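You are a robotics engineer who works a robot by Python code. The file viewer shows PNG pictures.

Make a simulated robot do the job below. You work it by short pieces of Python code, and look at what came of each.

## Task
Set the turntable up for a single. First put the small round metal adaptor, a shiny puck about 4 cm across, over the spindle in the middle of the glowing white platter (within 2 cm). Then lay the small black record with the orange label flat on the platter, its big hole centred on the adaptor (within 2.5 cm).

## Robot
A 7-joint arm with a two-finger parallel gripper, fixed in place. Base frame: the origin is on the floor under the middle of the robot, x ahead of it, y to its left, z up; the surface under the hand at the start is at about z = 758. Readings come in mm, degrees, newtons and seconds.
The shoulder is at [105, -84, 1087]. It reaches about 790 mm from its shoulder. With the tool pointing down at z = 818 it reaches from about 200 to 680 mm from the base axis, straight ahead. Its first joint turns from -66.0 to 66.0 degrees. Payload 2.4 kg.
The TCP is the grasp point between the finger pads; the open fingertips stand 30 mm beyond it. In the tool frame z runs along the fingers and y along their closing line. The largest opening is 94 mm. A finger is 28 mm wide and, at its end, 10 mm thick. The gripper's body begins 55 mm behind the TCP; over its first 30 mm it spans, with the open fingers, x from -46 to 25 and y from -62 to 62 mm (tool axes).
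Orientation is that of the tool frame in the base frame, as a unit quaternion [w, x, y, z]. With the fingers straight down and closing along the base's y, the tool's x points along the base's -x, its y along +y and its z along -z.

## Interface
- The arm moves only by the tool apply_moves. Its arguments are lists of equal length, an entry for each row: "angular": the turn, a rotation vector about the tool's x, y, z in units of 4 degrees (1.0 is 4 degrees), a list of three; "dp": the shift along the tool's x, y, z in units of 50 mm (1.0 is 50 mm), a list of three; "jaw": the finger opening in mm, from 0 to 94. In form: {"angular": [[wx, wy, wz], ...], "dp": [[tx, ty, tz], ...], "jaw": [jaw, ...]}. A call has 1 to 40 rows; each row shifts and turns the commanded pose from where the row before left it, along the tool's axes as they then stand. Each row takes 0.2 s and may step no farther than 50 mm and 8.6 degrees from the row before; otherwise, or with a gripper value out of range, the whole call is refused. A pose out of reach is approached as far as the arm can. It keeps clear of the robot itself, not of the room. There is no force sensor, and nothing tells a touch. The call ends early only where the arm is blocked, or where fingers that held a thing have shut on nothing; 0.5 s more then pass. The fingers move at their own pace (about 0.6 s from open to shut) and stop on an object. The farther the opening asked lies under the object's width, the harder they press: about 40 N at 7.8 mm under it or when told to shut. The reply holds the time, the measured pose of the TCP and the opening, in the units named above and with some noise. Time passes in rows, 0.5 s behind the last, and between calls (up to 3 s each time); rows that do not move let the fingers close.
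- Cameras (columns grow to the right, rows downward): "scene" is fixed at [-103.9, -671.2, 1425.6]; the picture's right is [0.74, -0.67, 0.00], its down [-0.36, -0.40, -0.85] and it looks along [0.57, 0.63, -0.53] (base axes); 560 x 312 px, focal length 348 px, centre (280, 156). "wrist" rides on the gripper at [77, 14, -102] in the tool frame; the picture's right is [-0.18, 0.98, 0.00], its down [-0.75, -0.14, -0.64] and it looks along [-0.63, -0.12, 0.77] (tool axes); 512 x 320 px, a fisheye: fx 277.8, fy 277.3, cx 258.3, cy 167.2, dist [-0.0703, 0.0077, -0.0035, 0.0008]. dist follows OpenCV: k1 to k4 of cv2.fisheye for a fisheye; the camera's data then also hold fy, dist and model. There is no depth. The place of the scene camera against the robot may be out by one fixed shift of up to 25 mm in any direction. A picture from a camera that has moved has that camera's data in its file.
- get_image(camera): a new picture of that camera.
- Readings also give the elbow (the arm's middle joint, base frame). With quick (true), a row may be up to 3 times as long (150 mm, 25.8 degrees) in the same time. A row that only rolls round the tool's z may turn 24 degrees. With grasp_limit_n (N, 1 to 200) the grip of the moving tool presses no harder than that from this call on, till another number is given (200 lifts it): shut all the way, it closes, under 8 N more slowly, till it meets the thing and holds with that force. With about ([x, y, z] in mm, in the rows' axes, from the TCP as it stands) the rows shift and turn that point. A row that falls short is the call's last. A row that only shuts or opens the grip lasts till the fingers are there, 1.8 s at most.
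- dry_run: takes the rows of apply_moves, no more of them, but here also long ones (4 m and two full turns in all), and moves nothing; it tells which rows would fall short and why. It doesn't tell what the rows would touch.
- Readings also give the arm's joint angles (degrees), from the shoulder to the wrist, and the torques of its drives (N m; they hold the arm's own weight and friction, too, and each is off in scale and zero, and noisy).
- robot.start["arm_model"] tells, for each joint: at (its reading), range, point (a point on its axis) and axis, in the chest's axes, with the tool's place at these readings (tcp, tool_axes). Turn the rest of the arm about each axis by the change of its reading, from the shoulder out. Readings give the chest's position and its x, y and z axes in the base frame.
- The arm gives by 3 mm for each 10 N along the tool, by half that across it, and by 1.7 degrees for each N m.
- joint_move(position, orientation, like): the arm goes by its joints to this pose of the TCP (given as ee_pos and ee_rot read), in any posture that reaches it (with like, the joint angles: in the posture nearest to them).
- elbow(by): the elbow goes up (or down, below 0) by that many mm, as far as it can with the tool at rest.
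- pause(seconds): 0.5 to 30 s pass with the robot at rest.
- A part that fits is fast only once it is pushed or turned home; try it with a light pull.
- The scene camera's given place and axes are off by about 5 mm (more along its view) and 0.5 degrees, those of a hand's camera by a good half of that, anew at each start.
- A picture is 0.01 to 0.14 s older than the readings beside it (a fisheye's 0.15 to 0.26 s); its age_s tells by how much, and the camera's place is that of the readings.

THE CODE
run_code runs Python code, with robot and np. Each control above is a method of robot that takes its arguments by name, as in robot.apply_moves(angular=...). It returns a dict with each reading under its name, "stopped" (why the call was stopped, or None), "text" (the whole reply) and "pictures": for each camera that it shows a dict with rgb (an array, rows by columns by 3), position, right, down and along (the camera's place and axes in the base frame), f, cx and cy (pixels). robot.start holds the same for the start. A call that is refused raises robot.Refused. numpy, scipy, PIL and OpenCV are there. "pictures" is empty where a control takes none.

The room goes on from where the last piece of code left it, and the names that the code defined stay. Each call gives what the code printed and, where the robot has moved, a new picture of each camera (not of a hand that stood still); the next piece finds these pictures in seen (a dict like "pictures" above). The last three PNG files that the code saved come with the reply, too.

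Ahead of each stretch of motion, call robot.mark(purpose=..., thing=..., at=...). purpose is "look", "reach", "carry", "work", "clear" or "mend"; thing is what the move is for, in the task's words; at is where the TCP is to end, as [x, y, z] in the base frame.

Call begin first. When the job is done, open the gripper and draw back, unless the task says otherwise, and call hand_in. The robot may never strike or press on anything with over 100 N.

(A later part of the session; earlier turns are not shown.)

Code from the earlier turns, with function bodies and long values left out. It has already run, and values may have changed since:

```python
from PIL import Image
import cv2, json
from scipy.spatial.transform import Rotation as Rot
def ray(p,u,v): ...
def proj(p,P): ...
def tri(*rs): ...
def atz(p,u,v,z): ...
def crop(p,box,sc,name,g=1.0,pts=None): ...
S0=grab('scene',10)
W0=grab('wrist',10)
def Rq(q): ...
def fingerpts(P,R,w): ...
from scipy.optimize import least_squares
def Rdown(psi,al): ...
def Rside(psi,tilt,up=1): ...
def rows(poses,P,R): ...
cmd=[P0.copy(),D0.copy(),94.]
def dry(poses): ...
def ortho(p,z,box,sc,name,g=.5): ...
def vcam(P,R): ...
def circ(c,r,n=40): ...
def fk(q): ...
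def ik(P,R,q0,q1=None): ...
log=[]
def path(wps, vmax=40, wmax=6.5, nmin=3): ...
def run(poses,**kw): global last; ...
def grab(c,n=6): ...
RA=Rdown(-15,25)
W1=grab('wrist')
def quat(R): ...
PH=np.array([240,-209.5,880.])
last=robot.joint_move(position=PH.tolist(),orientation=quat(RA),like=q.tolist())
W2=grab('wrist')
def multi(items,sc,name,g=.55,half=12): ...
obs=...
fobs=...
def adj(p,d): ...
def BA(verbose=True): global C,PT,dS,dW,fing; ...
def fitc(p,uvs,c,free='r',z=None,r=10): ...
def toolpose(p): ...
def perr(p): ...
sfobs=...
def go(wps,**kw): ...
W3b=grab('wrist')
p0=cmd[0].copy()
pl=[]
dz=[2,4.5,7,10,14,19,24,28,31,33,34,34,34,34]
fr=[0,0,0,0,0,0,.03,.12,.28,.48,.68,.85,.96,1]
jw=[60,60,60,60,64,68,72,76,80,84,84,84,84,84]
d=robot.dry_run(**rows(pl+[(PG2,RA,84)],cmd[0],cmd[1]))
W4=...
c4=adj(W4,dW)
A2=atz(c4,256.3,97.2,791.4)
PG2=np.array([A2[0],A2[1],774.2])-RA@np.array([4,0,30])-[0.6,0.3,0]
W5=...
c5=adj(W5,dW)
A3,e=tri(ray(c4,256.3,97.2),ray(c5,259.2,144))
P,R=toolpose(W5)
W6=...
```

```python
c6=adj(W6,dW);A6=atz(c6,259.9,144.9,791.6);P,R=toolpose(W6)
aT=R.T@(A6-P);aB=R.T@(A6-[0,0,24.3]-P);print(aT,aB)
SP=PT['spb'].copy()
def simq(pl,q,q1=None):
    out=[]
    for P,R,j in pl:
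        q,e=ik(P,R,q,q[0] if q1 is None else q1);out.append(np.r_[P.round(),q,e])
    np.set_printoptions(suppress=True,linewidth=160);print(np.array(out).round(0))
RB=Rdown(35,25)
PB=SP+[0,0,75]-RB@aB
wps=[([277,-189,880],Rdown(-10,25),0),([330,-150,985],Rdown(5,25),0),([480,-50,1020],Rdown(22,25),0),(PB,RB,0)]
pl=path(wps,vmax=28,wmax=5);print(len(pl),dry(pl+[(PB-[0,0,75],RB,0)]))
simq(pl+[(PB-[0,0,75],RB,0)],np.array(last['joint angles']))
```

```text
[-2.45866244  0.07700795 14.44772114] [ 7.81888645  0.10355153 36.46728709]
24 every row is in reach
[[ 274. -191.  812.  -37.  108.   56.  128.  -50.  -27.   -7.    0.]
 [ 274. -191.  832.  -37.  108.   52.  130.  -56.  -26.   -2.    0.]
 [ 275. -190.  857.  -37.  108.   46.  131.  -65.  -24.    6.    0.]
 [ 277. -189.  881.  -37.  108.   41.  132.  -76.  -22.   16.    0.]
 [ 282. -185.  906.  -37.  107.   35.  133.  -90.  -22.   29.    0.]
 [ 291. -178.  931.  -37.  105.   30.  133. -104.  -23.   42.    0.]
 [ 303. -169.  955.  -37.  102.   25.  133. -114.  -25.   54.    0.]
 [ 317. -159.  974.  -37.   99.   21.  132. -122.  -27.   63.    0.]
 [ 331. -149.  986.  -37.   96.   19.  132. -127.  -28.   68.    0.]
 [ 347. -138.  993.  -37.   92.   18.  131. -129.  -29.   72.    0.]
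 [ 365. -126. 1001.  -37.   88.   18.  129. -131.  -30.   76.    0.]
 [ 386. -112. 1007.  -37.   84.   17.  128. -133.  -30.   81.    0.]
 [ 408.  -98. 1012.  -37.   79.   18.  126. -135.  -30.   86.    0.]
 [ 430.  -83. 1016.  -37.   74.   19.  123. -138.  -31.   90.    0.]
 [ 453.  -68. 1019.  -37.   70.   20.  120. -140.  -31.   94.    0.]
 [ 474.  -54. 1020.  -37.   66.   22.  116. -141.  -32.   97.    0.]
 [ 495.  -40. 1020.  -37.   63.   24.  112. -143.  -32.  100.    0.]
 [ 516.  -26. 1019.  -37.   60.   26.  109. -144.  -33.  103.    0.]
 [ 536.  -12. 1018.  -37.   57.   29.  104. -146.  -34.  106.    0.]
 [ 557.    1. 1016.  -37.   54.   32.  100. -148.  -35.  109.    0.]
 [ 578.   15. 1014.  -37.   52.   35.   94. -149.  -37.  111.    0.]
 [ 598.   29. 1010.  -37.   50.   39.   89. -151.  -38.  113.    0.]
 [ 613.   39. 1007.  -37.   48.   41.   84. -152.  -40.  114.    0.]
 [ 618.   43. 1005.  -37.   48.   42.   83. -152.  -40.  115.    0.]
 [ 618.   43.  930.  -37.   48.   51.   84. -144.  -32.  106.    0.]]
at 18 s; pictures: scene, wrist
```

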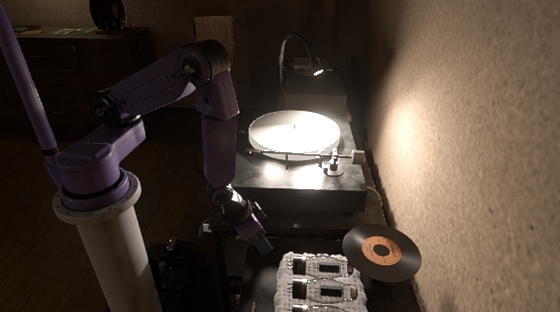

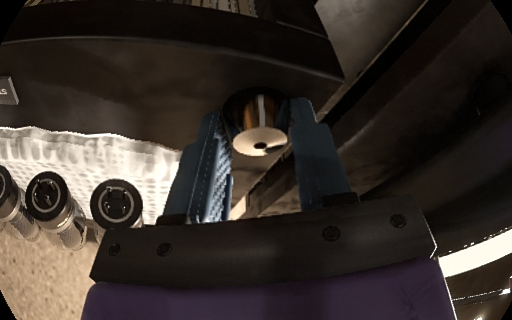

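```python
RB=Rdown(50,25)
PB=SP+[0,0,70]-RB@aB
wps=[([276,-189,880],Rdown(-8,25),0),([330,-150,985],Rdown(10,25),0),([480,-50,1015],Rdown(34,25),0),(PB,RB,0)]
robot.mark(purpose='carry',thing='small round metal adaptor',at=(SP-RB@aB).tolist())
if go(wps,vmax=28,wmax=5):
    W7=grab('wrist');perr(W7);S7=grab('scene');W7['cmd']=list(cmd);W7['r']=last
    crop(W7,(0,0,512,320),3,'a.png',1)
    crop(W7,(190,0,330,170),7,'b.png',1,proj(adj(W7,dW),np.array([SP,SP+[0,0,16]])))
```

```text
time: 23.1
ee_pos: [619.6, 42.8, 1001.2]
ee_rot: [0.196, -0.413, 0.885, 0.09]
width: 35.9
joint angles: [-24.4, 34.3, 42.7, 83.2, -149.1, -45.3, 99.6]
joint torques: [-0.36, 0.09, -10.1, -3.75, 0.49, 0.26, -0.01]
elbow: [335.6, 18.5, 1318.2]
joints allow a turn about the tool's z of: [70.0, -270.0]

stopped None err [-0.3  1.9  0.8] [-0.17 -0.05  0.  ]
cam-derived TCP [619.4  40.4 999.7] err [-0.42 -0.54 -0.69] [-0.1  -0.01  0.05]
at 23 s; pictures: scene, wrist, a.png, b.png
```

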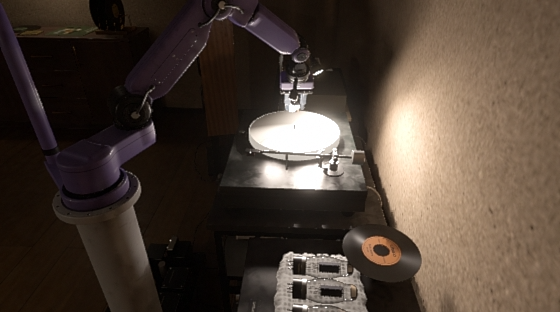

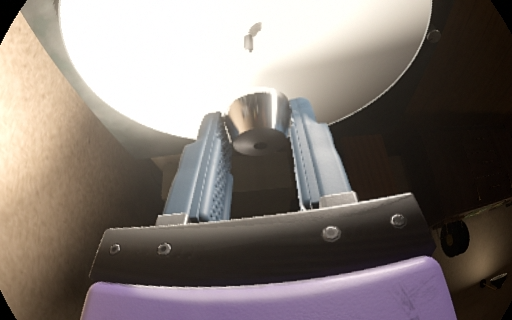

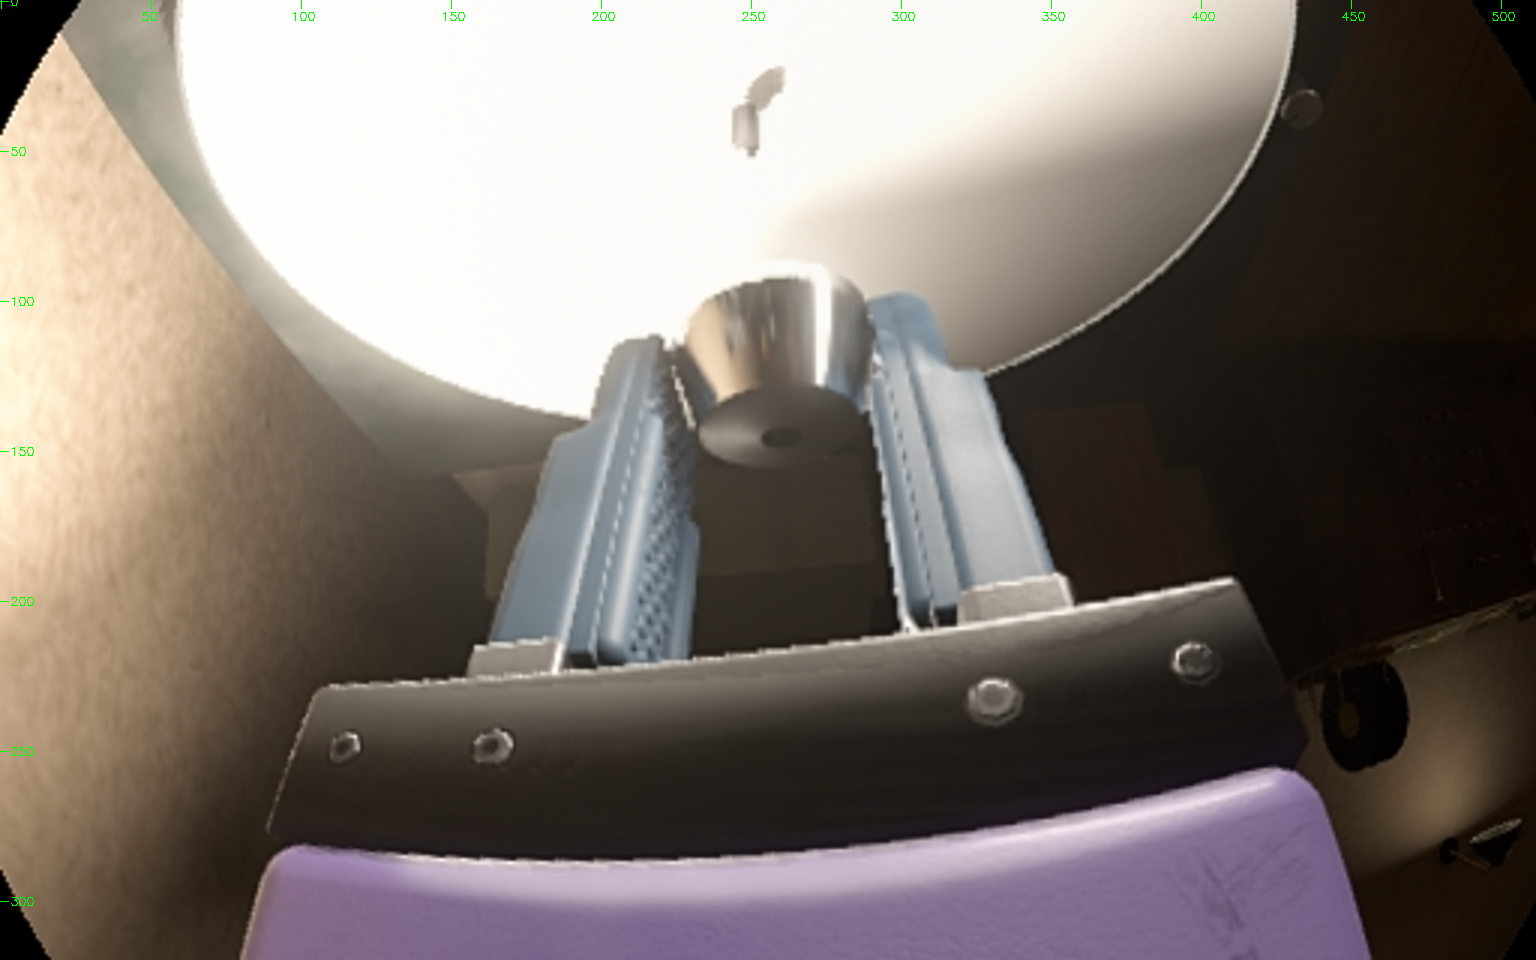

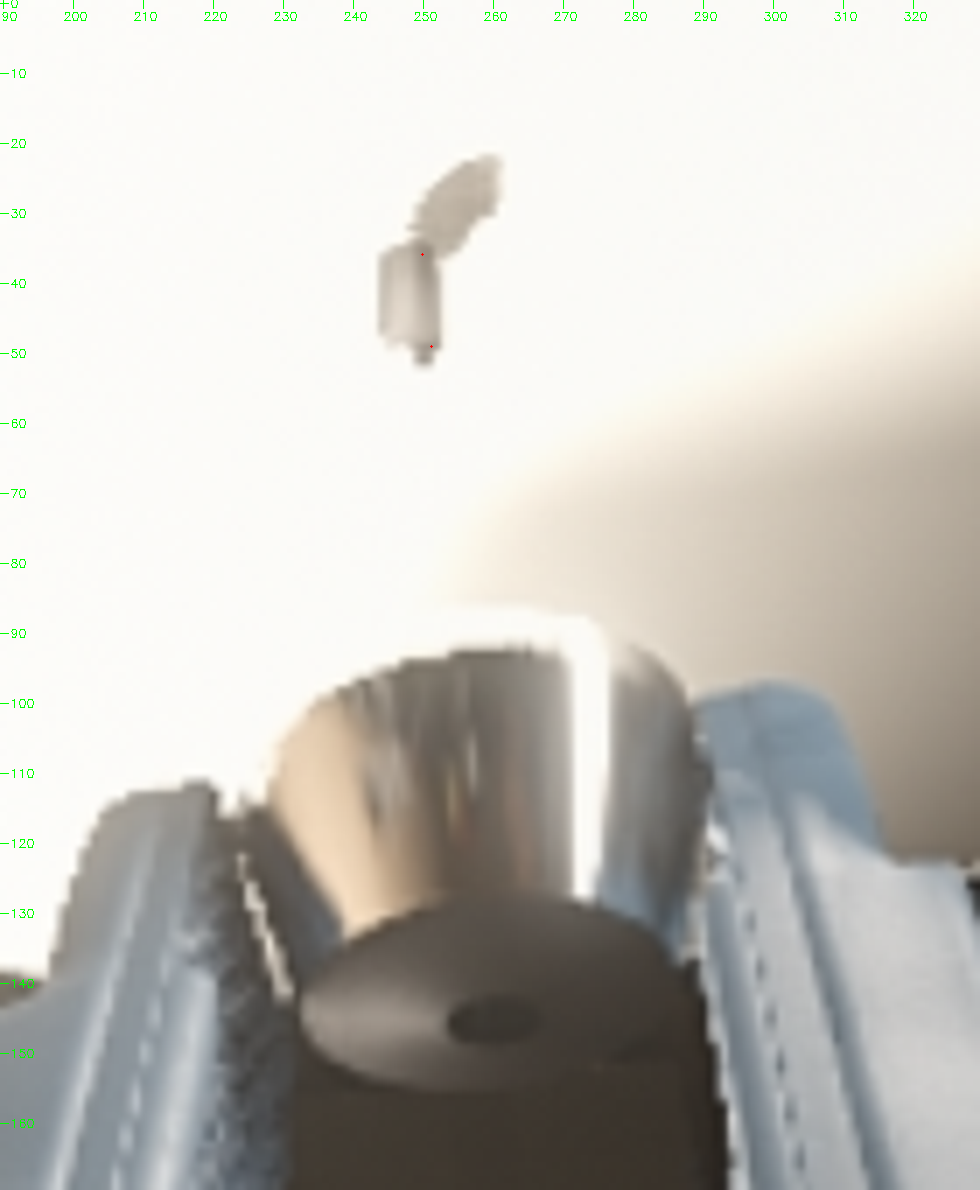

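```python
from scipy.ndimage import map_coordinates, gaussian_filter
def withpose(p,Pc,r,Rc):
    P,R=toolpose(p);Pm=.7*np.array(Pc)+.15*P+.15*np.array(r['ee_pos'])
    Rm=Rot.from_matrix([R,Rq(r['ee_rot']),Rc]).mean().as_matrix()
    q=vcam(Pm,Rm);q['rgb']=p['rgb'];q['sig']=.25;return q
V={'W0':dict(W0,sig=.7),'W1':dict(W1,sig=.7),'W3':dict(W3b,sig=.7),'S':S0}
V['W2']=withpose(W2,PH,{'ee_pos':[240.6,-209.3,880.6],'ee_rot':[0.212,0.127,0.969,-0.03]},RA)
P4=np.array([280.4,-193.2,774.4])-RA@np.array([4,0,30])+[0,0,34]
V['W4']=withpose(W4,P4,log[2],RA);V['W5']=withpose(W5,PG2,log[3],RA);V['W7']=withpose(W7,PB,log[5],RB)
print([np.round(np.array(l['ee_pos'])) for l in log])
def gray(p): return p['rgb'].mean(2)
def patch(p,c,half,st):
    g=np.arange(-half,half+1)*st;X,Y=np.meshgrid(g,g);uv=proj(p,np.c_[X.ravel()+c[0],Y.ravel()+c[1],np.full(X.size,c[2])])
    a=np.log(5+map_coordinates(gray(p),[uv[:,1],uv[:,0]],order=1).reshape(X.shape));return (gaussian_filter(a,1.2)-gaussian_filter(a,10)).astype(np.float32)
def match(pa,pb,c,half=24,sr=10,st=.5):
    a=patch(pa,c,half+sr,st)[sr:-sr,sr:-sr];b=patch(pb,c,half+sr,st);m=cv2.matchTemplate(b,a,cv2.TM_CCOEFF_NORMED);j,i=np.unravel_index(m.argmax(),m.shape)
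    if not(0<i<2*sr and 0<j<2*sr): return None,0
    dx=(m[j,i-1]-m[j,i+1])/2/(m[j,i-1]-2*m[j,i]+m[j,i+1]);dy=(m[j-1,i]-m[j+1,i])/2/(m[j-1,i]-2*m[j,i]+m[j+1,i])
    return np.array([(i+dx-sr)*st,(j+dy-sr)*st,0]),m.max()
Cc={k:adj(V[k],dW) for k in V if k!='S'}
for n,(u,v,z) in enumerate([(85,25,768),(55,25,768),(30,26,768),(257,78,767),(252,110,767),(272,112,767),(232,150,767),(40,85,780),(110,85,780),(160,88,780),(205,100,780),(215,125,780)]):
    c=atz(Cc['W2'],u,v,z);o={'W2':(u,v)}
    for k in['W1','W3','W4','W5']:
        d,sc=match(Cc['W2'],Cc[k],c)
        if sc>.75: o[k]=tuple(proj(Cc[k],c+d)[0]);print(n,k,d.round(2),round(float(sc),2))
    if len(o)>1: obs['f%d'%n]=o
def edgepts(p,c,r,n=120,w=5,sign=-1,mask=None,thr=15):
    g=gray(p);out=[];a=proj(p,circ(c,r,n));b=proj(p,circ(c,r+1,n));t=np.roll(a,-1,0)-np.roll(a,1,0)
    for i in range(n):
        nn=np.array([t[i,1],-t[i,0]]);nn/=np.linalg.norm(nn);nn*=np.sign(nn@(b[i]-a[i]))
        if not(2<a[i,0]<g.shape[1]-3 and 2<a[i,1]<g.shape[0]-3) or (mask and not mask(*a[i])):continue
        ss=np.arange(-w,w+.01,.1);pr=map_coordinates(g,[a[i,1]+ss*nn[1],a[i,0]+ss*nn[0]],order=1,mode='nearest')
        d=np.gradient(gaussian_filter(pr,6))*10;d=d*sign if sign else abs(d);j=d.argmax()
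        if d[j]>thr and 3<j<len(ss)-4: out.append(a[i]+ss[j]*nn)
    return np.array(out)
print([np.linalg.norm(atz(Cc['W7'],*uv,894)-SP).round(1) for uv in[(59,10),(100,100),(190,139),(340,120),(432,10)]])
E7=edgepts(Cc['W7'],SP,151,w=8,mask=lambda u,v:u<192 or u>335)
crop(W7,(40,0,450,160),4,'a.png',1,E7)
```

```text
[array([ 290., -102., 1017.]), array([ 237., -209.,  811.]), array([ 272., -191.,  837.]), array([ 274., -192.,  802.]), array([ 274., -192.,  802.]), array([ 620.,   43., 1001.])]
0 W3 [-0.67  3.11  0.  ] 0.9
0 W4 [0.54 0.13 0.  ] 0.87
3 W1 [-0.42  1.27  0.  ] 0.95
3 W3 [-1.44 -0.24  0.  ] 0.76
4 W1 [-1.5   0.46  0.  ] 0.8
4 W3 [0.05 0.69 0.  ] 0.95
4 W4 [ 0.01 -0.32  0.  ] 0.93
4 W5 [-0.9   0.87  0.  ] 0.92
5 W3 [-1.26 -0.9   0.  ] 0.85
5 W4 [-0.04 -0.06  0.  ] 0.97
5 W5 [-2.07 -0.72  0.  ] 0.89
6 W1 [-2.43  0.89  0.  ] 0.76
6 W3 [0.91 1.36 0.  ] 0.89
6 W4 [0.17 0.11 0.  ] 0.96
7 W1 [-1.72  4.25  0.  ] 0.82
8 W1 [-1.56  2.16  0.  ] 0.84
8 W3 [0.05 0.49 0.  ] 0.91
8 W4 [ 0.67 -1.53  0.  ] 0.91
8 W5 [ 0.97 -4.08  0.  ] 0.85
11 W1 [1.5  2.38 0.  ] 0.84
[np.float64(149.3), np.float64(154.3), np.float64(155.6), np.float64(152.9), np.float64(149.7)]
at 23 s; pictures: a.png
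```

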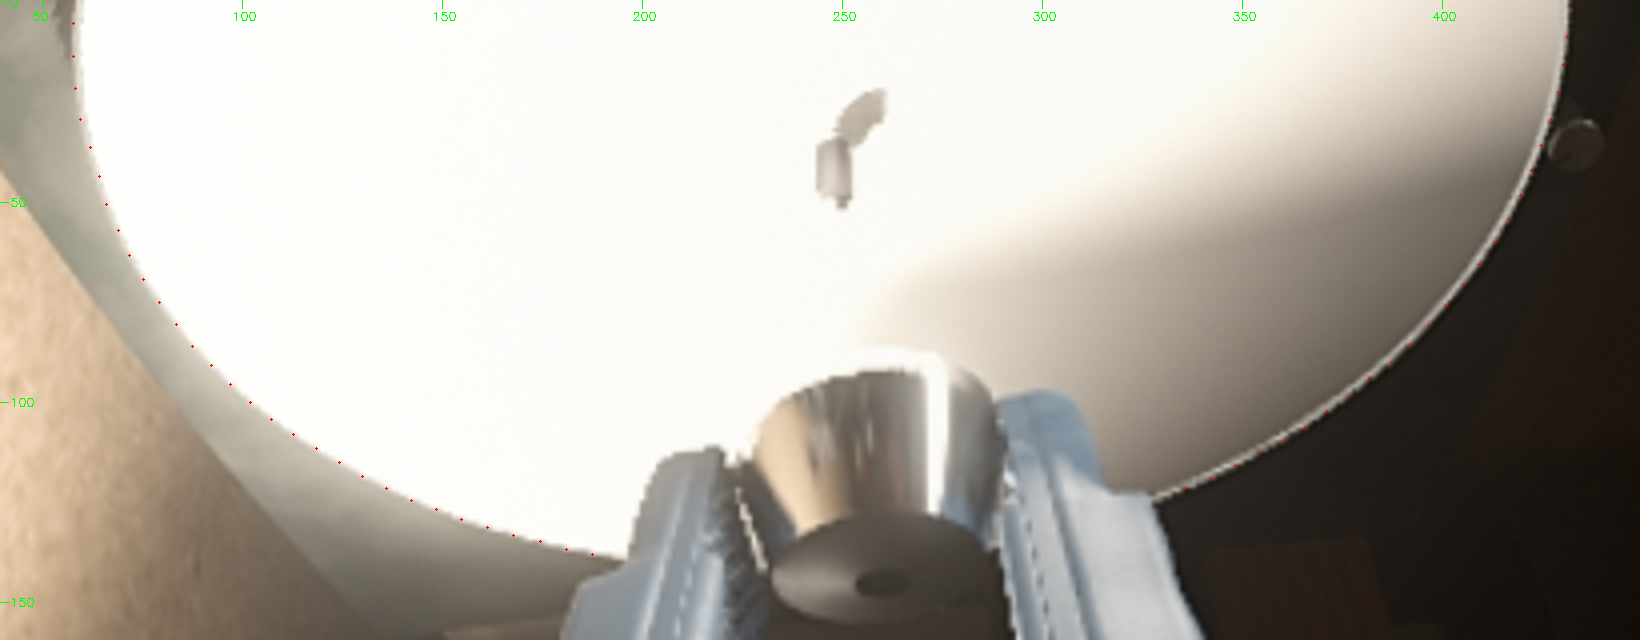

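```python
for n in [n for n in obs if n[0]=='f']: del obs[n]
Cc['S']=adj(S0,dS)
obs['ad2']={'W4':(256.3,97.2),'W5':(259.2,144.0)}
obs['spb']['W7']=(248.0,37.3)
obs['knob']={'W1':(469.5,132.5),'W7':(433.5,35.8)}
obs['ampc']['W3']=(375.7,96.5)
A1=PT['adtop']-[0,0,1.5];A2r=A2-[0,0,1.5];RC=PT['rec']
edges={}
edges['plat']={'W7':E7,
 'W0':edgepts(Cc['W0'],SP,150,w=4,mask=lambda u,v:(u<338 and v<155) or (u<240 and 190<v<215),thr=5),
 'W1':edgepts(Cc['W1'],SP,150,w=4,mask=lambda u,v:(u>402 and v<150 and u<450) or (u>435 and v>170),thr=5),
 'S':edgepts(Cc['S'],SP,150,w=3,mask=lambda u,v:v<130 or 141<v<147,thr=5)}
edges['a1']={k:edgepts(Cc[k],A1,14.3,n=30,w=3,thr=6) for k in['W0','W1','W2']}
edges['a2']={'W4':edgepts(Cc['W4'],A2r,14.3,n=30,w=3,thr=8),'W5':edgepts(Cc['W5'],A2r,14.3,n=30,w=3,thr=8,mask=lambda u,v:not(u>263 and v>141))}
edges['lab']={k:edgepts(Cc[k],RC,45,n=30,w=2.5,thr=10) for k in['W0','W1','S']}
cinfo={'plat':('spb','Rp','dp'),'a1':('adtop','Ra','da'),'a2':('ad2','Ra','da'),'lab':('rec','Rl','dl')}
par={'Rp':(150,5),'dp':(-.5,.5),'Ra':(14.3,2),'da':(-1.5,1),'Rl':(45,5),'dl':(0,.1),'hw':(13.5,1),'L':(30,1),'dw':(0,.7),'eb':(0,.3)}
def cres(p,uv,c,r):
    if 'dist' in p:
        x=(uv[:,0]-p['cx'])/p['f'];y=(uv[:,1]-p['cy'])/p['fy'];td=np.hypot(x,y);t=td;k=p['dist']
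        for i in range(12): t=td/(1+k[0]*t**2+k[1]*t**4+k[2]*t**6+k[3]*t**8)
        d=np.c_[np.sin(t)*x/td,np.sin(t)*y/td,np.cos(t)]
    else: d=np.c_[(uv[:,0]-p['cx'])/p['f'],(uv[:,1]-p['cy'])/p['f'],np.ones(len(uv))]
    d=d@np.array([p['right'],p['down'],p['along']]);Q=p['position']+d*((c[2]-p['position'][2])/d[:,2])[:,None]
    e=(Q-c);e/=np.linalg.norm(e,axis=1)[:,None];a=proj(p,c+r*e);b=proj(p,c+r*e+.01*np.cross([0,0,1],e));t=b-a;t/=np.linalg.norm(t,axis=1)[:,None]
    return -((uv-a)[:,0]*t[:,1]-(uv-a)[:,1]*t[:,0])
extra_con=lambda PT,pr:[(PT['adtop'][2]-PT['ad2'][2])/.05,*((PT['spb']-PT['spt'])[:2]/.1)]
def BA(show=None):
    global dW,dS,C,PT,PR
    names=list(obs);ws=[k for k in V if k!='S'];pn=list(par);o1=12+len(pn);o2=o1+6*len(ws)
    pm=np.array([par[k][0] for k in pn],float);ps=np.array([par[k][1] for k in pn])
    x0=np.r_[dW,dS,pm,np.zeros(6*len(ws)),np.concatenate([PT[n] if n in PT else tri(*[ray(V[k],*uv) for k,uv in obs[n].items()])[0] for n in names])]
    tc=vcam(np.zeros(3),np.eye(3));sg=np.concatenate([[V[k]['sig']]*3+[.08]*3 for k in ws])
    def un(x):
        C={k:adj(V[k],x[:6]+x[o1+6*i:o1+6+6*i]) for i,k in enumerate(ws)};C['S']=adj(V['S'],x[6:12])
        return C,dict(zip(names,x[o2:].reshape(-1,3))),dict(zip(pn,x[12:o1]))
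    def f(x):
        C,PT,pr=un(x);r=[]
        for n in names:
            for k,uv in obs[n].items(): r+=list((proj(C[k],PT[n])[0]-uv)/.5)
        t=adj(tc,x[:6])
        for (sx,sy,w),uv in fobs: r+=list((proj(t,np.array([sx*pr['hw'],sy*(w+pr['dw'])/2,pr['L']]))[0]-uv)/.6)
        for P,uv in sfobs: r+=list((proj(C['S'],P)[0]-uv)/.6)
        for n,(pt,rn,dn) in cinfo.items():
            for k,uv in edges[n].items():
                if len(uv): r+=list((cres(C[k],uv,PT[pt]+[0,0,pr[dn]],pr[rn])-pr['eb'])/.6)
        return np.r_[r,extra_con(PT,pr),x[:3]/3,x[3:6]/.3,x[6:9]/12,x[9:12]/.5,(x[12:o1]-pm)/ps,x[o1:o2]/sg]
    r=least_squares(f,x0,loss='soft_l1',f_scale=2);x=r.x;C,PT,PR=un(x);dW=x[:6];dS=x[6:12]
    sd=np.sqrt(np.diag(np.linalg.inv(r.jac.T@r.jac)))
    print('cost',round(r.cost,1),'dW',dW.round(2),sd[:6].round(2),'dS',dS.round(2),{k:round(float(v),2) for k,v in PR.items()})
    for i,n in enumerate(names):
        if show is None or n in show: print(n,PT[n].round(1),sd[o2+3*i:][:3].round(1),{k:(proj(C[k],PT[n])[0]-uv).round(1).tolist() for k,uv in obs[n].items()})
    for n,(pt,rn,dn) in cinfo.items():
        print(n,{k:(len(uv),)+tuple(round(float(g(cres(C[k],uv,PT[pt]+[0,0,PR[dn]],PR[rn]))),2) for g in(np.mean,np.std)) for k,uv in edges[n].items() if len(uv)})
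    print({k:x[o1+6*i:o1+6+6*i].round(2).tolist() for i,k in enumerate(ws)})
BA()
```

```text
cost 47.4 dW [-0.29 -0.23 -1.45  0.23 -0.01 -0.09] [0.35 0.67 0.9  0.1  0.12 0.08] dS [  0.05   1.56 -13.46   0.17   0.76  -0.19] {'Rp': 151.62, 'dp': -0.02, 'Ra': 14.09, 'da': -1.45, 'Rl': 43.34, 'dl': 0.02, 'hw': 13.7, 'L': 28.9, 'dw': 1.08, 'eb': 0.06}
adtop [ 246.6 -212.8  791.5] [0.9 0.5 1. ] {'W0': [0.0, 0.2], 'W1': [0.1, 0.1], 'W2': [0.0, 0.0], 'S': [-0.0, 0.1]}
rec [ 441.6 -427.3  831.3] [1.4 1.  1.3] {'W0': [-0.3, 0.3], 'W1': [-0.4, 0.5], 'S': [0.0, -0.0]}
plc [284.9 -13.6 859.5] [1.3 1.  2.6] {'W1': [-0.0, 0.0], 'S': [-0.1, 0.1]}
plc2 [ 560.9 -296.6  863.1] [2.1 1.2 1.8] {'W1': [0.1, 0.4], 'S': [-0.2, 0.7]}
ampc [ 280.8 -141.7  767.7] [1.2 0.5 1.3] {'W2': [0.1, -0.1], 'W0': [0.0, 0.0], 'W3': [-0.1, 0.1]}
ampc2 [ 555.1 -415.   767. ] [2.5 2.  2. ] {'W2': [-0.0, 0.0], 'W0': [0.1, -0.0]}
clothc [ 417.5 -363.5  780. ] [2.7 3.9 4.6] {'W0': [0.2, -0.1], 'W1': [-0.1, 0.1]}
spb [627.7  48.  893.8] [0.9 0.7 1.2] {'W0': [0.4, 0.7], 'W2': [-0.6, 0.2], 'S': [-0.1, -0.1], 'W7': [-0.0, 0.1]}
spt [627.7  48.1 906.8] [0.9 0.7 1.7] {'W0': [-0.6, 0.6], 'S': [0.0, 0.8]}
lamp [ 761.7   75.2 1052.9] [3.7 2.4 1.5] {'W2': [-0.3, -0.1], 'S': [-0.3, -0.2]}
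ad2 [ 281.6 -193.4  791.5] [1.1 0.5 1. ] {'W4': [0.0, -0.4], 'W5': [0.2, 0.2]}
knob [506.9 184.8 870.6] [0.9 1.4 1.4] {'W1': [1.1, 0.3], 'W7': [-0.2, -0.4]}
plat {'W7': (54, 0.05, 0.26), 'W0': (29, 0.09, 0.34), 'W1': (31, 0.05, 0.27), 'S': (75, 0.08, 0.21)}
a1 {'W0': (24, -0.04, 0.11), 'W1': (24, 0.08, 0.11), 'W2': (29, 0.08, 0.22)}
a2 {'W4': (28, 0.14, 0.25), 'W5': (22, -0.01, 0.26)}
lab {'W0': (30, 0.06, 0.12), 'W1': (30, 0.01, 0.16), 'S': (28, 0.14, 0.15)}
{'W0': [0.32, 0.03, -0.02, -0.0, 0.07, -0.04], 'W1': [-0.1, 0.0, -0.22, -0.02, 0.01, -0.02], 'W3': [-0.19, 0.22, 0.15, -0.01, -0.01, 0.0], 'W2': [0.05, -0.08, -0.01, 0.04, -0.05, 0.05], 'W4': [-0.09, -0.07, 0.02, 0.03, -0.03, -0.01], 'W5': [0.09, 0.08, -0.02, -0.03, 0.03, 0.01], 'W7': [0.01, 0.06, -0.05, 0.01, 0.01, -0.02]}
at 23 s; pictures: none, as the robot has not moved
```

```python
def truetool(k):
    tc=adj(vcam(np.zeros(3),np.eye(3)),dW);p=C[k]
    R=np.c_[p['right'],p['down'],p['along']]@np.c_[tc['right'],tc['down'],tc['along']].T;return p['position']-R@tc['position'],R
def inhand():
    P,R=truetool('W5');A6=atz(C['W5'],259.9,144.9,PT['ad2'][2]+.2)
    return R.T@(A6-P),R.T@(A6-[0,0,24.2]-P)
aT,aB=inhand();print(aT,aB)
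SP=PT['spb'].copy()
P8=SP+[0,0,25]-RB@aB
robot.mark(purpose='carry',thing='small round metal adaptor',at=(SP-RB@aB).tolist())
if go([(P8,RB,0)],vmax=7):
    W8=grab('wrist');perr(W8);V['W8']=withpose(W8,P8,last,RB);c8=adj(V['W8'],dW)
    crop(W8,(205,45,305,165),10,'b.png',1.3,proj(c8,np.r_[circ(SP,3.5,16),[SP+[0,0,16]],circ(P8+RB@aB,18.7),circ(P8+RB@aT,3.4,12)]))
```

```text
[-2.62228241  0.07412328 13.90812376] [ 7.627057    0.10369919 35.83049058]
time: 25.1
ee_pos: [620.9, 41.6, 953.3]
ee_rot: [0.196, -0.413, 0.885, 0.091]
width: 35.9
joint angles: [-24.1, 33.9, 48.3, 83.8, -145.5, -40.0, 94.9]
joint torques: [-0.11, 0.28, -10.29, -3.54, 0.43, 0.16, 0.0]
elbow: [355.7, 11.5, 1298.8]
joints allow a turn about the tool's z of: [70.0, -260.0]

stopped None err [-1.6 -0.1 -1.2] [-0.07 -0.01  0.02]
cam-derived TCP [622.3  42.9 952.7] err [-0.24  1.23 -1.79] [-0.11  0.03 -0.02]
at 25 s; pictures: scene, wrist, b.png
```

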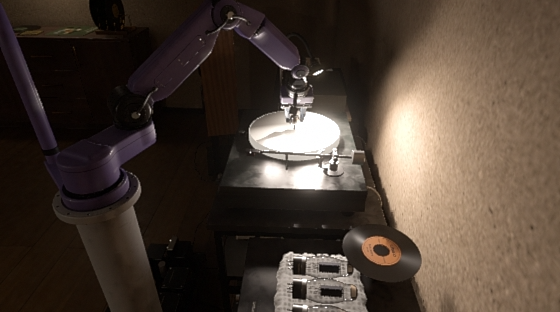

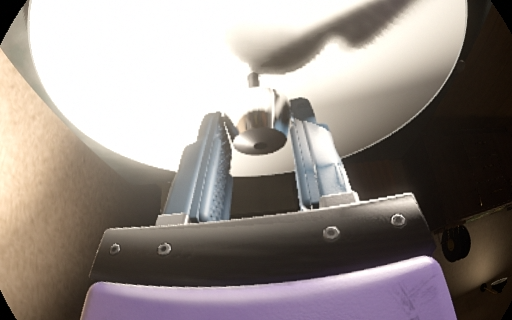

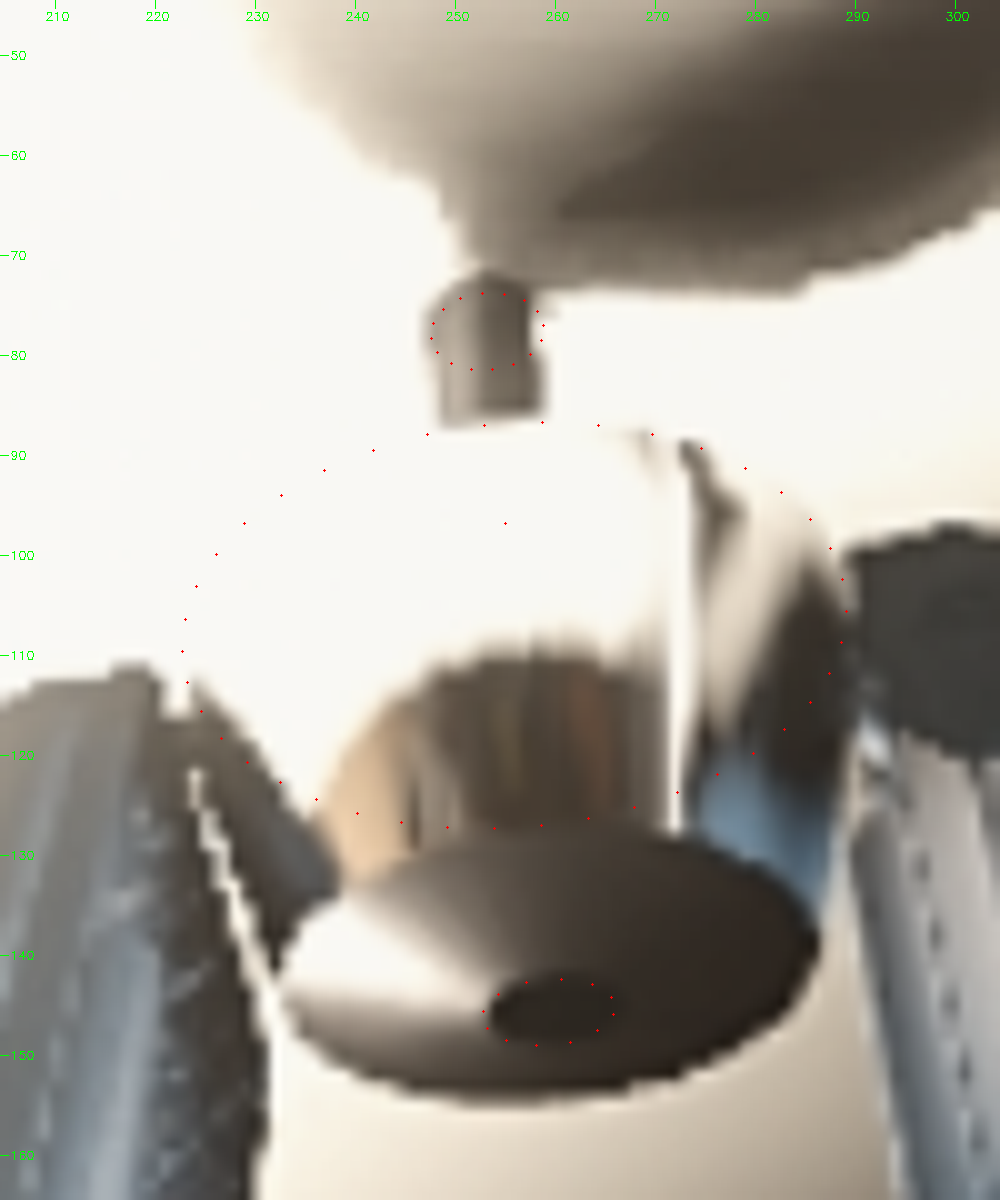

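```python
edges['plat']['W8']=edgepts(c8,SP,151.6,w=5,mask=lambda u,v:u<175 or u>342 or 236<u<288)
BA(show=['spb','ad2','ampc'])
aT,aB=inhand();P,R=truetool('W8');print('tool err',(P-P8).round(2),'base rel spindle',(P+R@aB-PT['spb']).round(2))
crop(W8,(235,55,275,95),20,'a.png',1.5,proj(C['W8'],np.r_[circ(PT['spb'],3.5,16),[PT['spb']]]))
crop(W7,(230,17,270,57),20,'b.png',2.5,proj(C['W7'],np.r_[circ(PT['spb'],3.5,16),[PT['spb']],circ(PT['spb']+[0,0,15],3.5,16)]))
crop(W8,(10,0,480,200),3,'c.png',1,edges['plat']['W8'])
```

```text
cost 57.7 dW [-0.29 -0.11 -1.15  0.28 -0.01 -0.14] [0.34 0.66 0.88 0.09 0.11 0.07] dS [ -0.19   0.39 -13.73   0.08   0.78  -0.17] {'Rp': 151.9, 'dp': -0.07, 'Ra': 14.12, 'da': -1.44, 'Rl': 43.48, 'dl': 0.02, 'hw': 13.67, 'L': 28.85, 'dw': 0.91, 'eb': 0.01}
ampc [ 280.7 -141.9  767.6] [1.1 0.5 1.3] {'W2': [0.1, -0.1], 'W0': [0.0, 0.0], 'W3': [-0.1, 0.1]}
spb [628.1  48.1 893. ] [0.8 0.6 1.1] {'W0': [0.4, 0.8], 'W2': [-0.6, 0.2], 'S': [-0.1, -0.1], 'W7': [-0.1, 0.1]}
ad2 [ 281.7 -193.5  791.4] [1.1 0.5 1. ] {'W4': [0.0, -0.4], 'W5': [0.2, 0.2]}
plat {'W7': (54, 0.04, 0.26), 'W0': (29, 0.03, 0.33), 'W1': (31, -0.02, 0.29), 'S': (75, 0.03, 0.21), 'W8': (68, -0.02, 0.29)}
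a1 {'W0': (24, -0.05, 0.11), 'W1': (24, 0.05, 0.11), 'W2': (29, 0.03, 0.22)}
a2 {'W4': (28, 0.09, 0.25), 'W5': (22, -0.07, 0.26)}
lab {'W0': (30, 0.01, 0.11), 'W1': (30, -0.05, 0.16), 'S': (28, 0.09, 0.16)}
{'W0': [0.26, -0.06, 0.01, 0.0, 0.07, -0.03], 'W1': [-0.14, -0.18, -0.19, -0.02, 0.01, -0.03], 'W3': [-0.21, 0.19, 0.15, -0.01, -0.01, 0.0], 'W2': [0.03, -0.11, -0.02, 0.06, -0.06, 0.05], 'W4': [-0.09, -0.06, 0.01, 0.02, -0.02, -0.01], 'W5': [0.09, 0.09, -0.02, -0.03, 0.03, 0.01], 'W7': [-0.02, -0.19, 0.11, 0.06, 0.0, -0.02], 'W8': [0.03, 0.38, -0.14, -0.06, 0.0, -0.01]}
tool err [-0.19  0.23  0.08] base rel spindle [-0.4   0.23 25.87]
at 25 s; pictures: a.png, b.png, c.png
```

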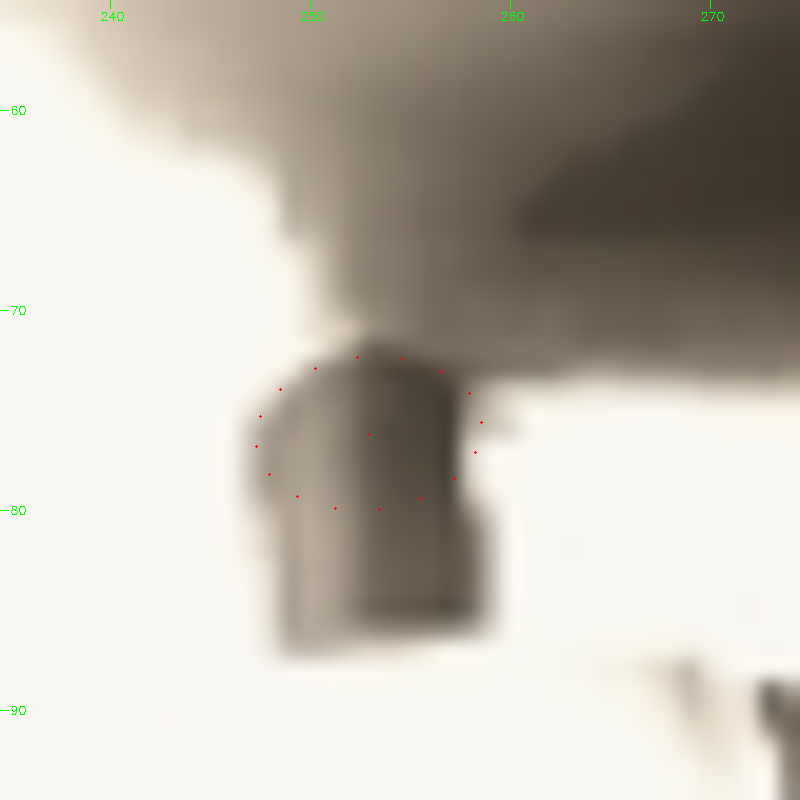

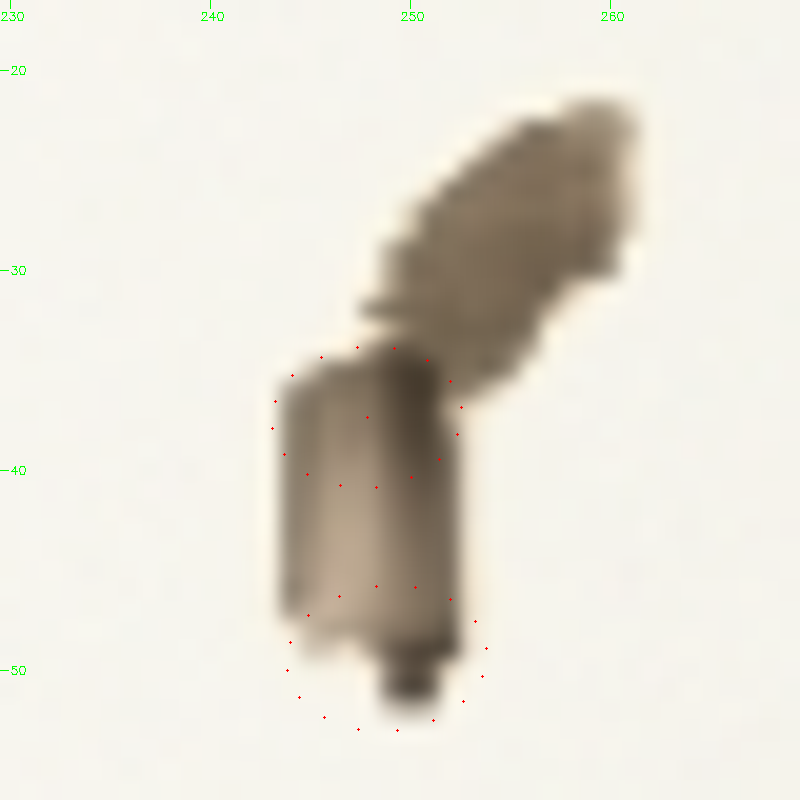

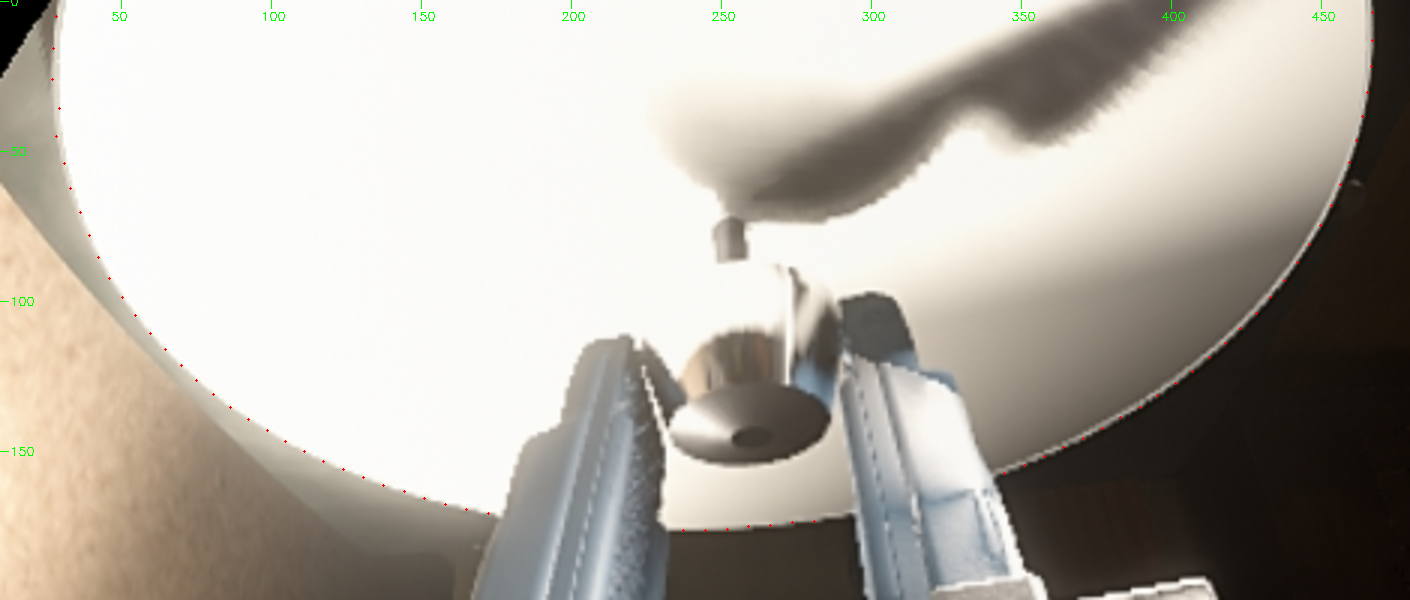

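```python
P9=P8+[0.3,-0.2,-17]
t8=np.array(last['joint torques'])
if go([(P8+[0.3,-0.2,-7],RB,0),(P9,RB,0)],vmax=2.6):
    W9=grab('wrist');perr(W9);print((np.array(last['joint torques'])-t8).round(2));c9=adj(vcam(P9,RB),dW)
    crop(W9,(205,45,305,205),7,'b.png',1.3,proj(c9,np.r_[circ(PT['spb'],151.9,300),circ(P9+RB@aB,18.7),circ(P9+RB@aT,3.4,12)]))
```

```text
time: 27.0
ee_pos: [623.1, 40.9, 936.7]
ee_rot: [0.196, -0.413, 0.885, 0.09]
width: 35.9
joint angles: [-26.7, 37.1, 51.0, 82.5, -144.5, -39.1, 93.0]
joint torques: [0.47, 0.08, -10.35, -3.91, 0.42, 0.08, 0.0]
elbow: [358.7, 16.5, 1285.8]
joints allow a turn about the tool's z of: [70.0, -260.0]

stopped None err [ 0.3 -0.6 -0.8] [-0.17 -0.05  0.  ]
cam-derived TCP [622.4  42.3 938.1] err [-0.45  0.79  0.58] [-0.1  -0.01  0.02]
[ 0.58 -0.2  -0.06 -0.37 -0.01 -0.08  0.  ]
at 27 s; pictures: scene, wrist, b.png
```

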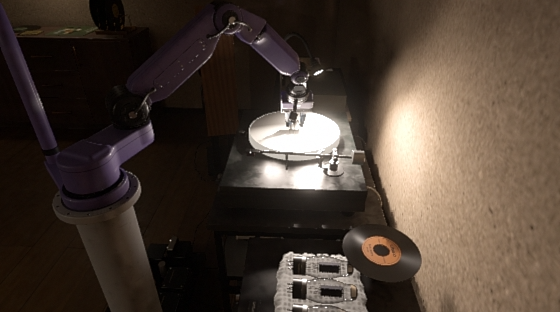

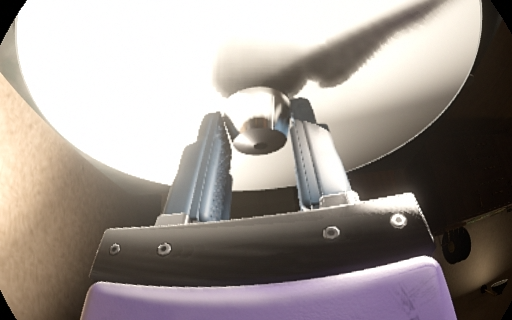

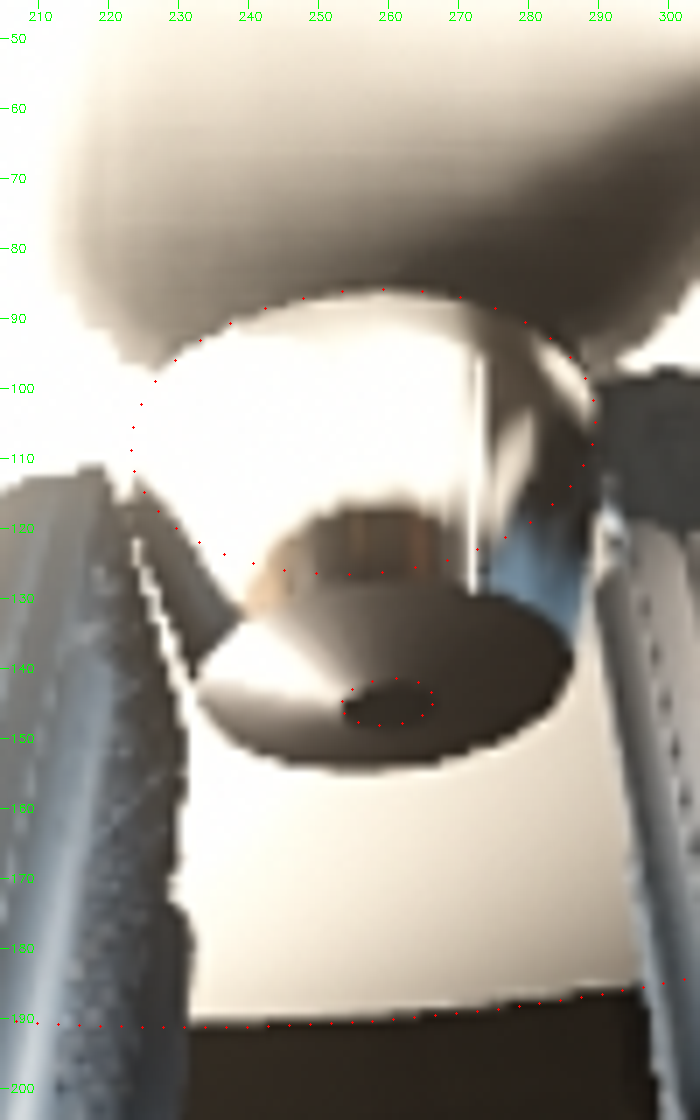

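```python
P10=P9+[0,0,-9.6]
t9=np.array(last['joint torques'])
if go([(P10,RB,0)],vmax=2.6):
    W10=grab('wrist');perr(W10);print((np.array(last['joint torques'])-t9).round(2));c10=adj(vcam(P10,RB),dW)
    crop(W10,(205,45,305,205),7,'b.png',1.3,proj(c10,np.r_[circ(PT['spb'],151.9,300),circ(P10+RB@aB,18.7),circ(P10+RB@aT,3.4,12)]))
```

```text
time: 28.4
ee_pos: [622.5, 41.6, 929.3]
ee_rot: [0.197, -0.414, 0.884, 0.092]
width: 35.9
joint angles: [-26.6, 37.1, 52.0, 82.5, -143.6, -38.3, 92.0]
joint torques: [0.09, -0.15, -9.0, -3.11, 0.36, 0.11, -0.03]
elbow: [361.9, 14.9, 1275.3]
joints allow a turn about the tool's z of: [80.0, -260.0]

stopped None err [-0.3  0.1  1.4] [ 0.07 -0.09  0.18]
cam-derived TCP [623.3  41.3 929.2] err [ 0.45 -0.14  1.31] [ 0.07 -0.01 -0.06]
[-0.38 -0.23  1.35  0.8  -0.06  0.03 -0.03]
at 28 s; pictures: scene, wrist, b.png
```

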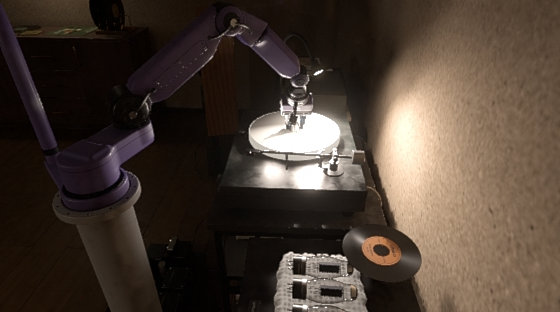

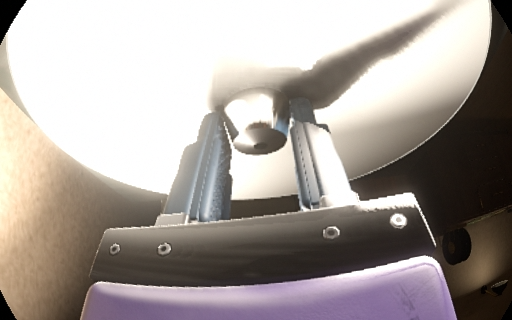

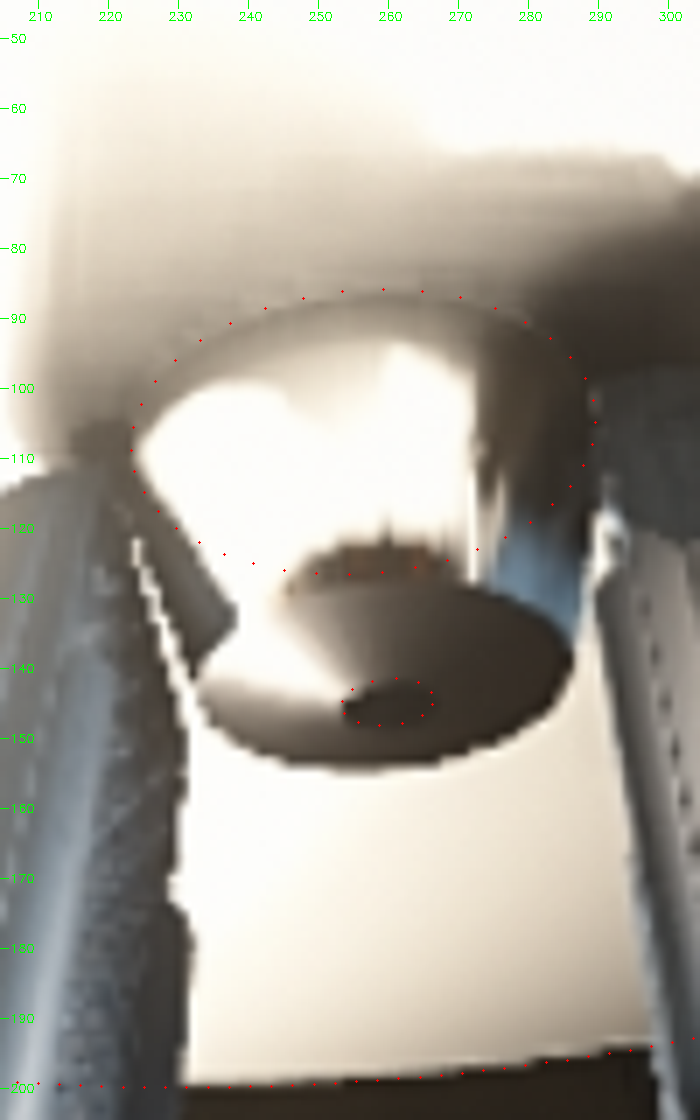

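```python
tc=adj(vcam(np.zeros(3),np.eye(3)),dW)
def toolortho(p,x,name,g=.5,sc=6):
    ys=np.arange(-85,85,1/sc);zs=np.arange(40,-110,-1/sc);Y,Z=np.meshgrid(ys,zs)
    uv=proj(tc,np.c_[np.full(Y.size,x),Y.ravel(),Z.ravel()]).astype(np.float32)
    a=cv2.remap(p['rgb'].astype(np.float32),uv[:,0].reshape(Y.shape),uv[:,1].reshape(Y.shape),cv2.INTER_CUBIC);a=(255*(np.clip(a,0,255)/255)**g).astype(np.uint8).copy()
    for y in range(-80,81,10):
        cv2.putText(a,str(y),(int((y+85)*sc)-10,12),0,.4,(0,255,0))
        for z in range(-100,31,10): cv2.circle(a,(int((y+85)*sc),int((40-z)*sc)),1,(0,255,0),-1)
    for z in range(-100,31,10): cv2.putText(a,str(z),(0,int((40-z)*sc)+4),0,.4,(0,255,0))
    Image.fromarray(a).save(name)
toolortho(W3b,13.7,'a.png')
def atx(u,v,x=None,z=None):
    o,d=ray(tc,u,v);return (o+d*((x-o[0])/d[0] if z is None else (z-o[2])/d[2])).round(1)
print('rail',atx(106,229,z=-55),atx(412,192.5,z=-55),'rail back',atx(89,277,x=22),atx(437,245,x=22),'purple',atx(88,288,x=25),atx(440,262,x=25),atx(81,319,x=25),atx(457,319,x=25))
RC=PT['rec'].copy()
for k in['W0','W1','S']:
    for r,sg,w in[(87,0,3),(18.5,1,2.5)]:
        e=edgepts(C[k],RC,r,n=40,w=w,sign=sg,thr=12);rr=[np.linalg.norm(atz(C[k],*uv,RC[2])-RC) for uv in e];print(k,r,len(e),np.median(rr).round(2),np.std(rr).round(2))
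crop(W2,(130,130,260,235),9,'b.png',.5,proj(C['W2'],np.r_[circ([RC[0],RC[1],767.3],30),circ(RC,87.5,80)]))
crop(W4,(100,130,260,235),8,'c.png',.5,proj(C['W4'],np.r_[circ([RC[0],RC[1],767.3],30),circ(RC,87.5,80)]))
```

```text
rail [ 21.6 -48.5 -55. ] [ 22.   48.2 -55. ] rail back [ 22.  -47.8 -74.7] [ 22.   48.6 -73.9] purple [ 25.  -43.5 -79.9] [ 25.   45.8 -80.1] [ 25.  -42.9 -90.2] [ 25.   45.7 -95.3]
W0 87 28 87.01 2.11
W0 18.5 40 18.18 0.75
W1 87 20 87.45 1.01
W1 18.5 40 17.17 1.51
S 87 26 87.39 1.48
S 18.5 40 18.3 0.33
at 28 s; pictures: a.png, b.png, c.png
```

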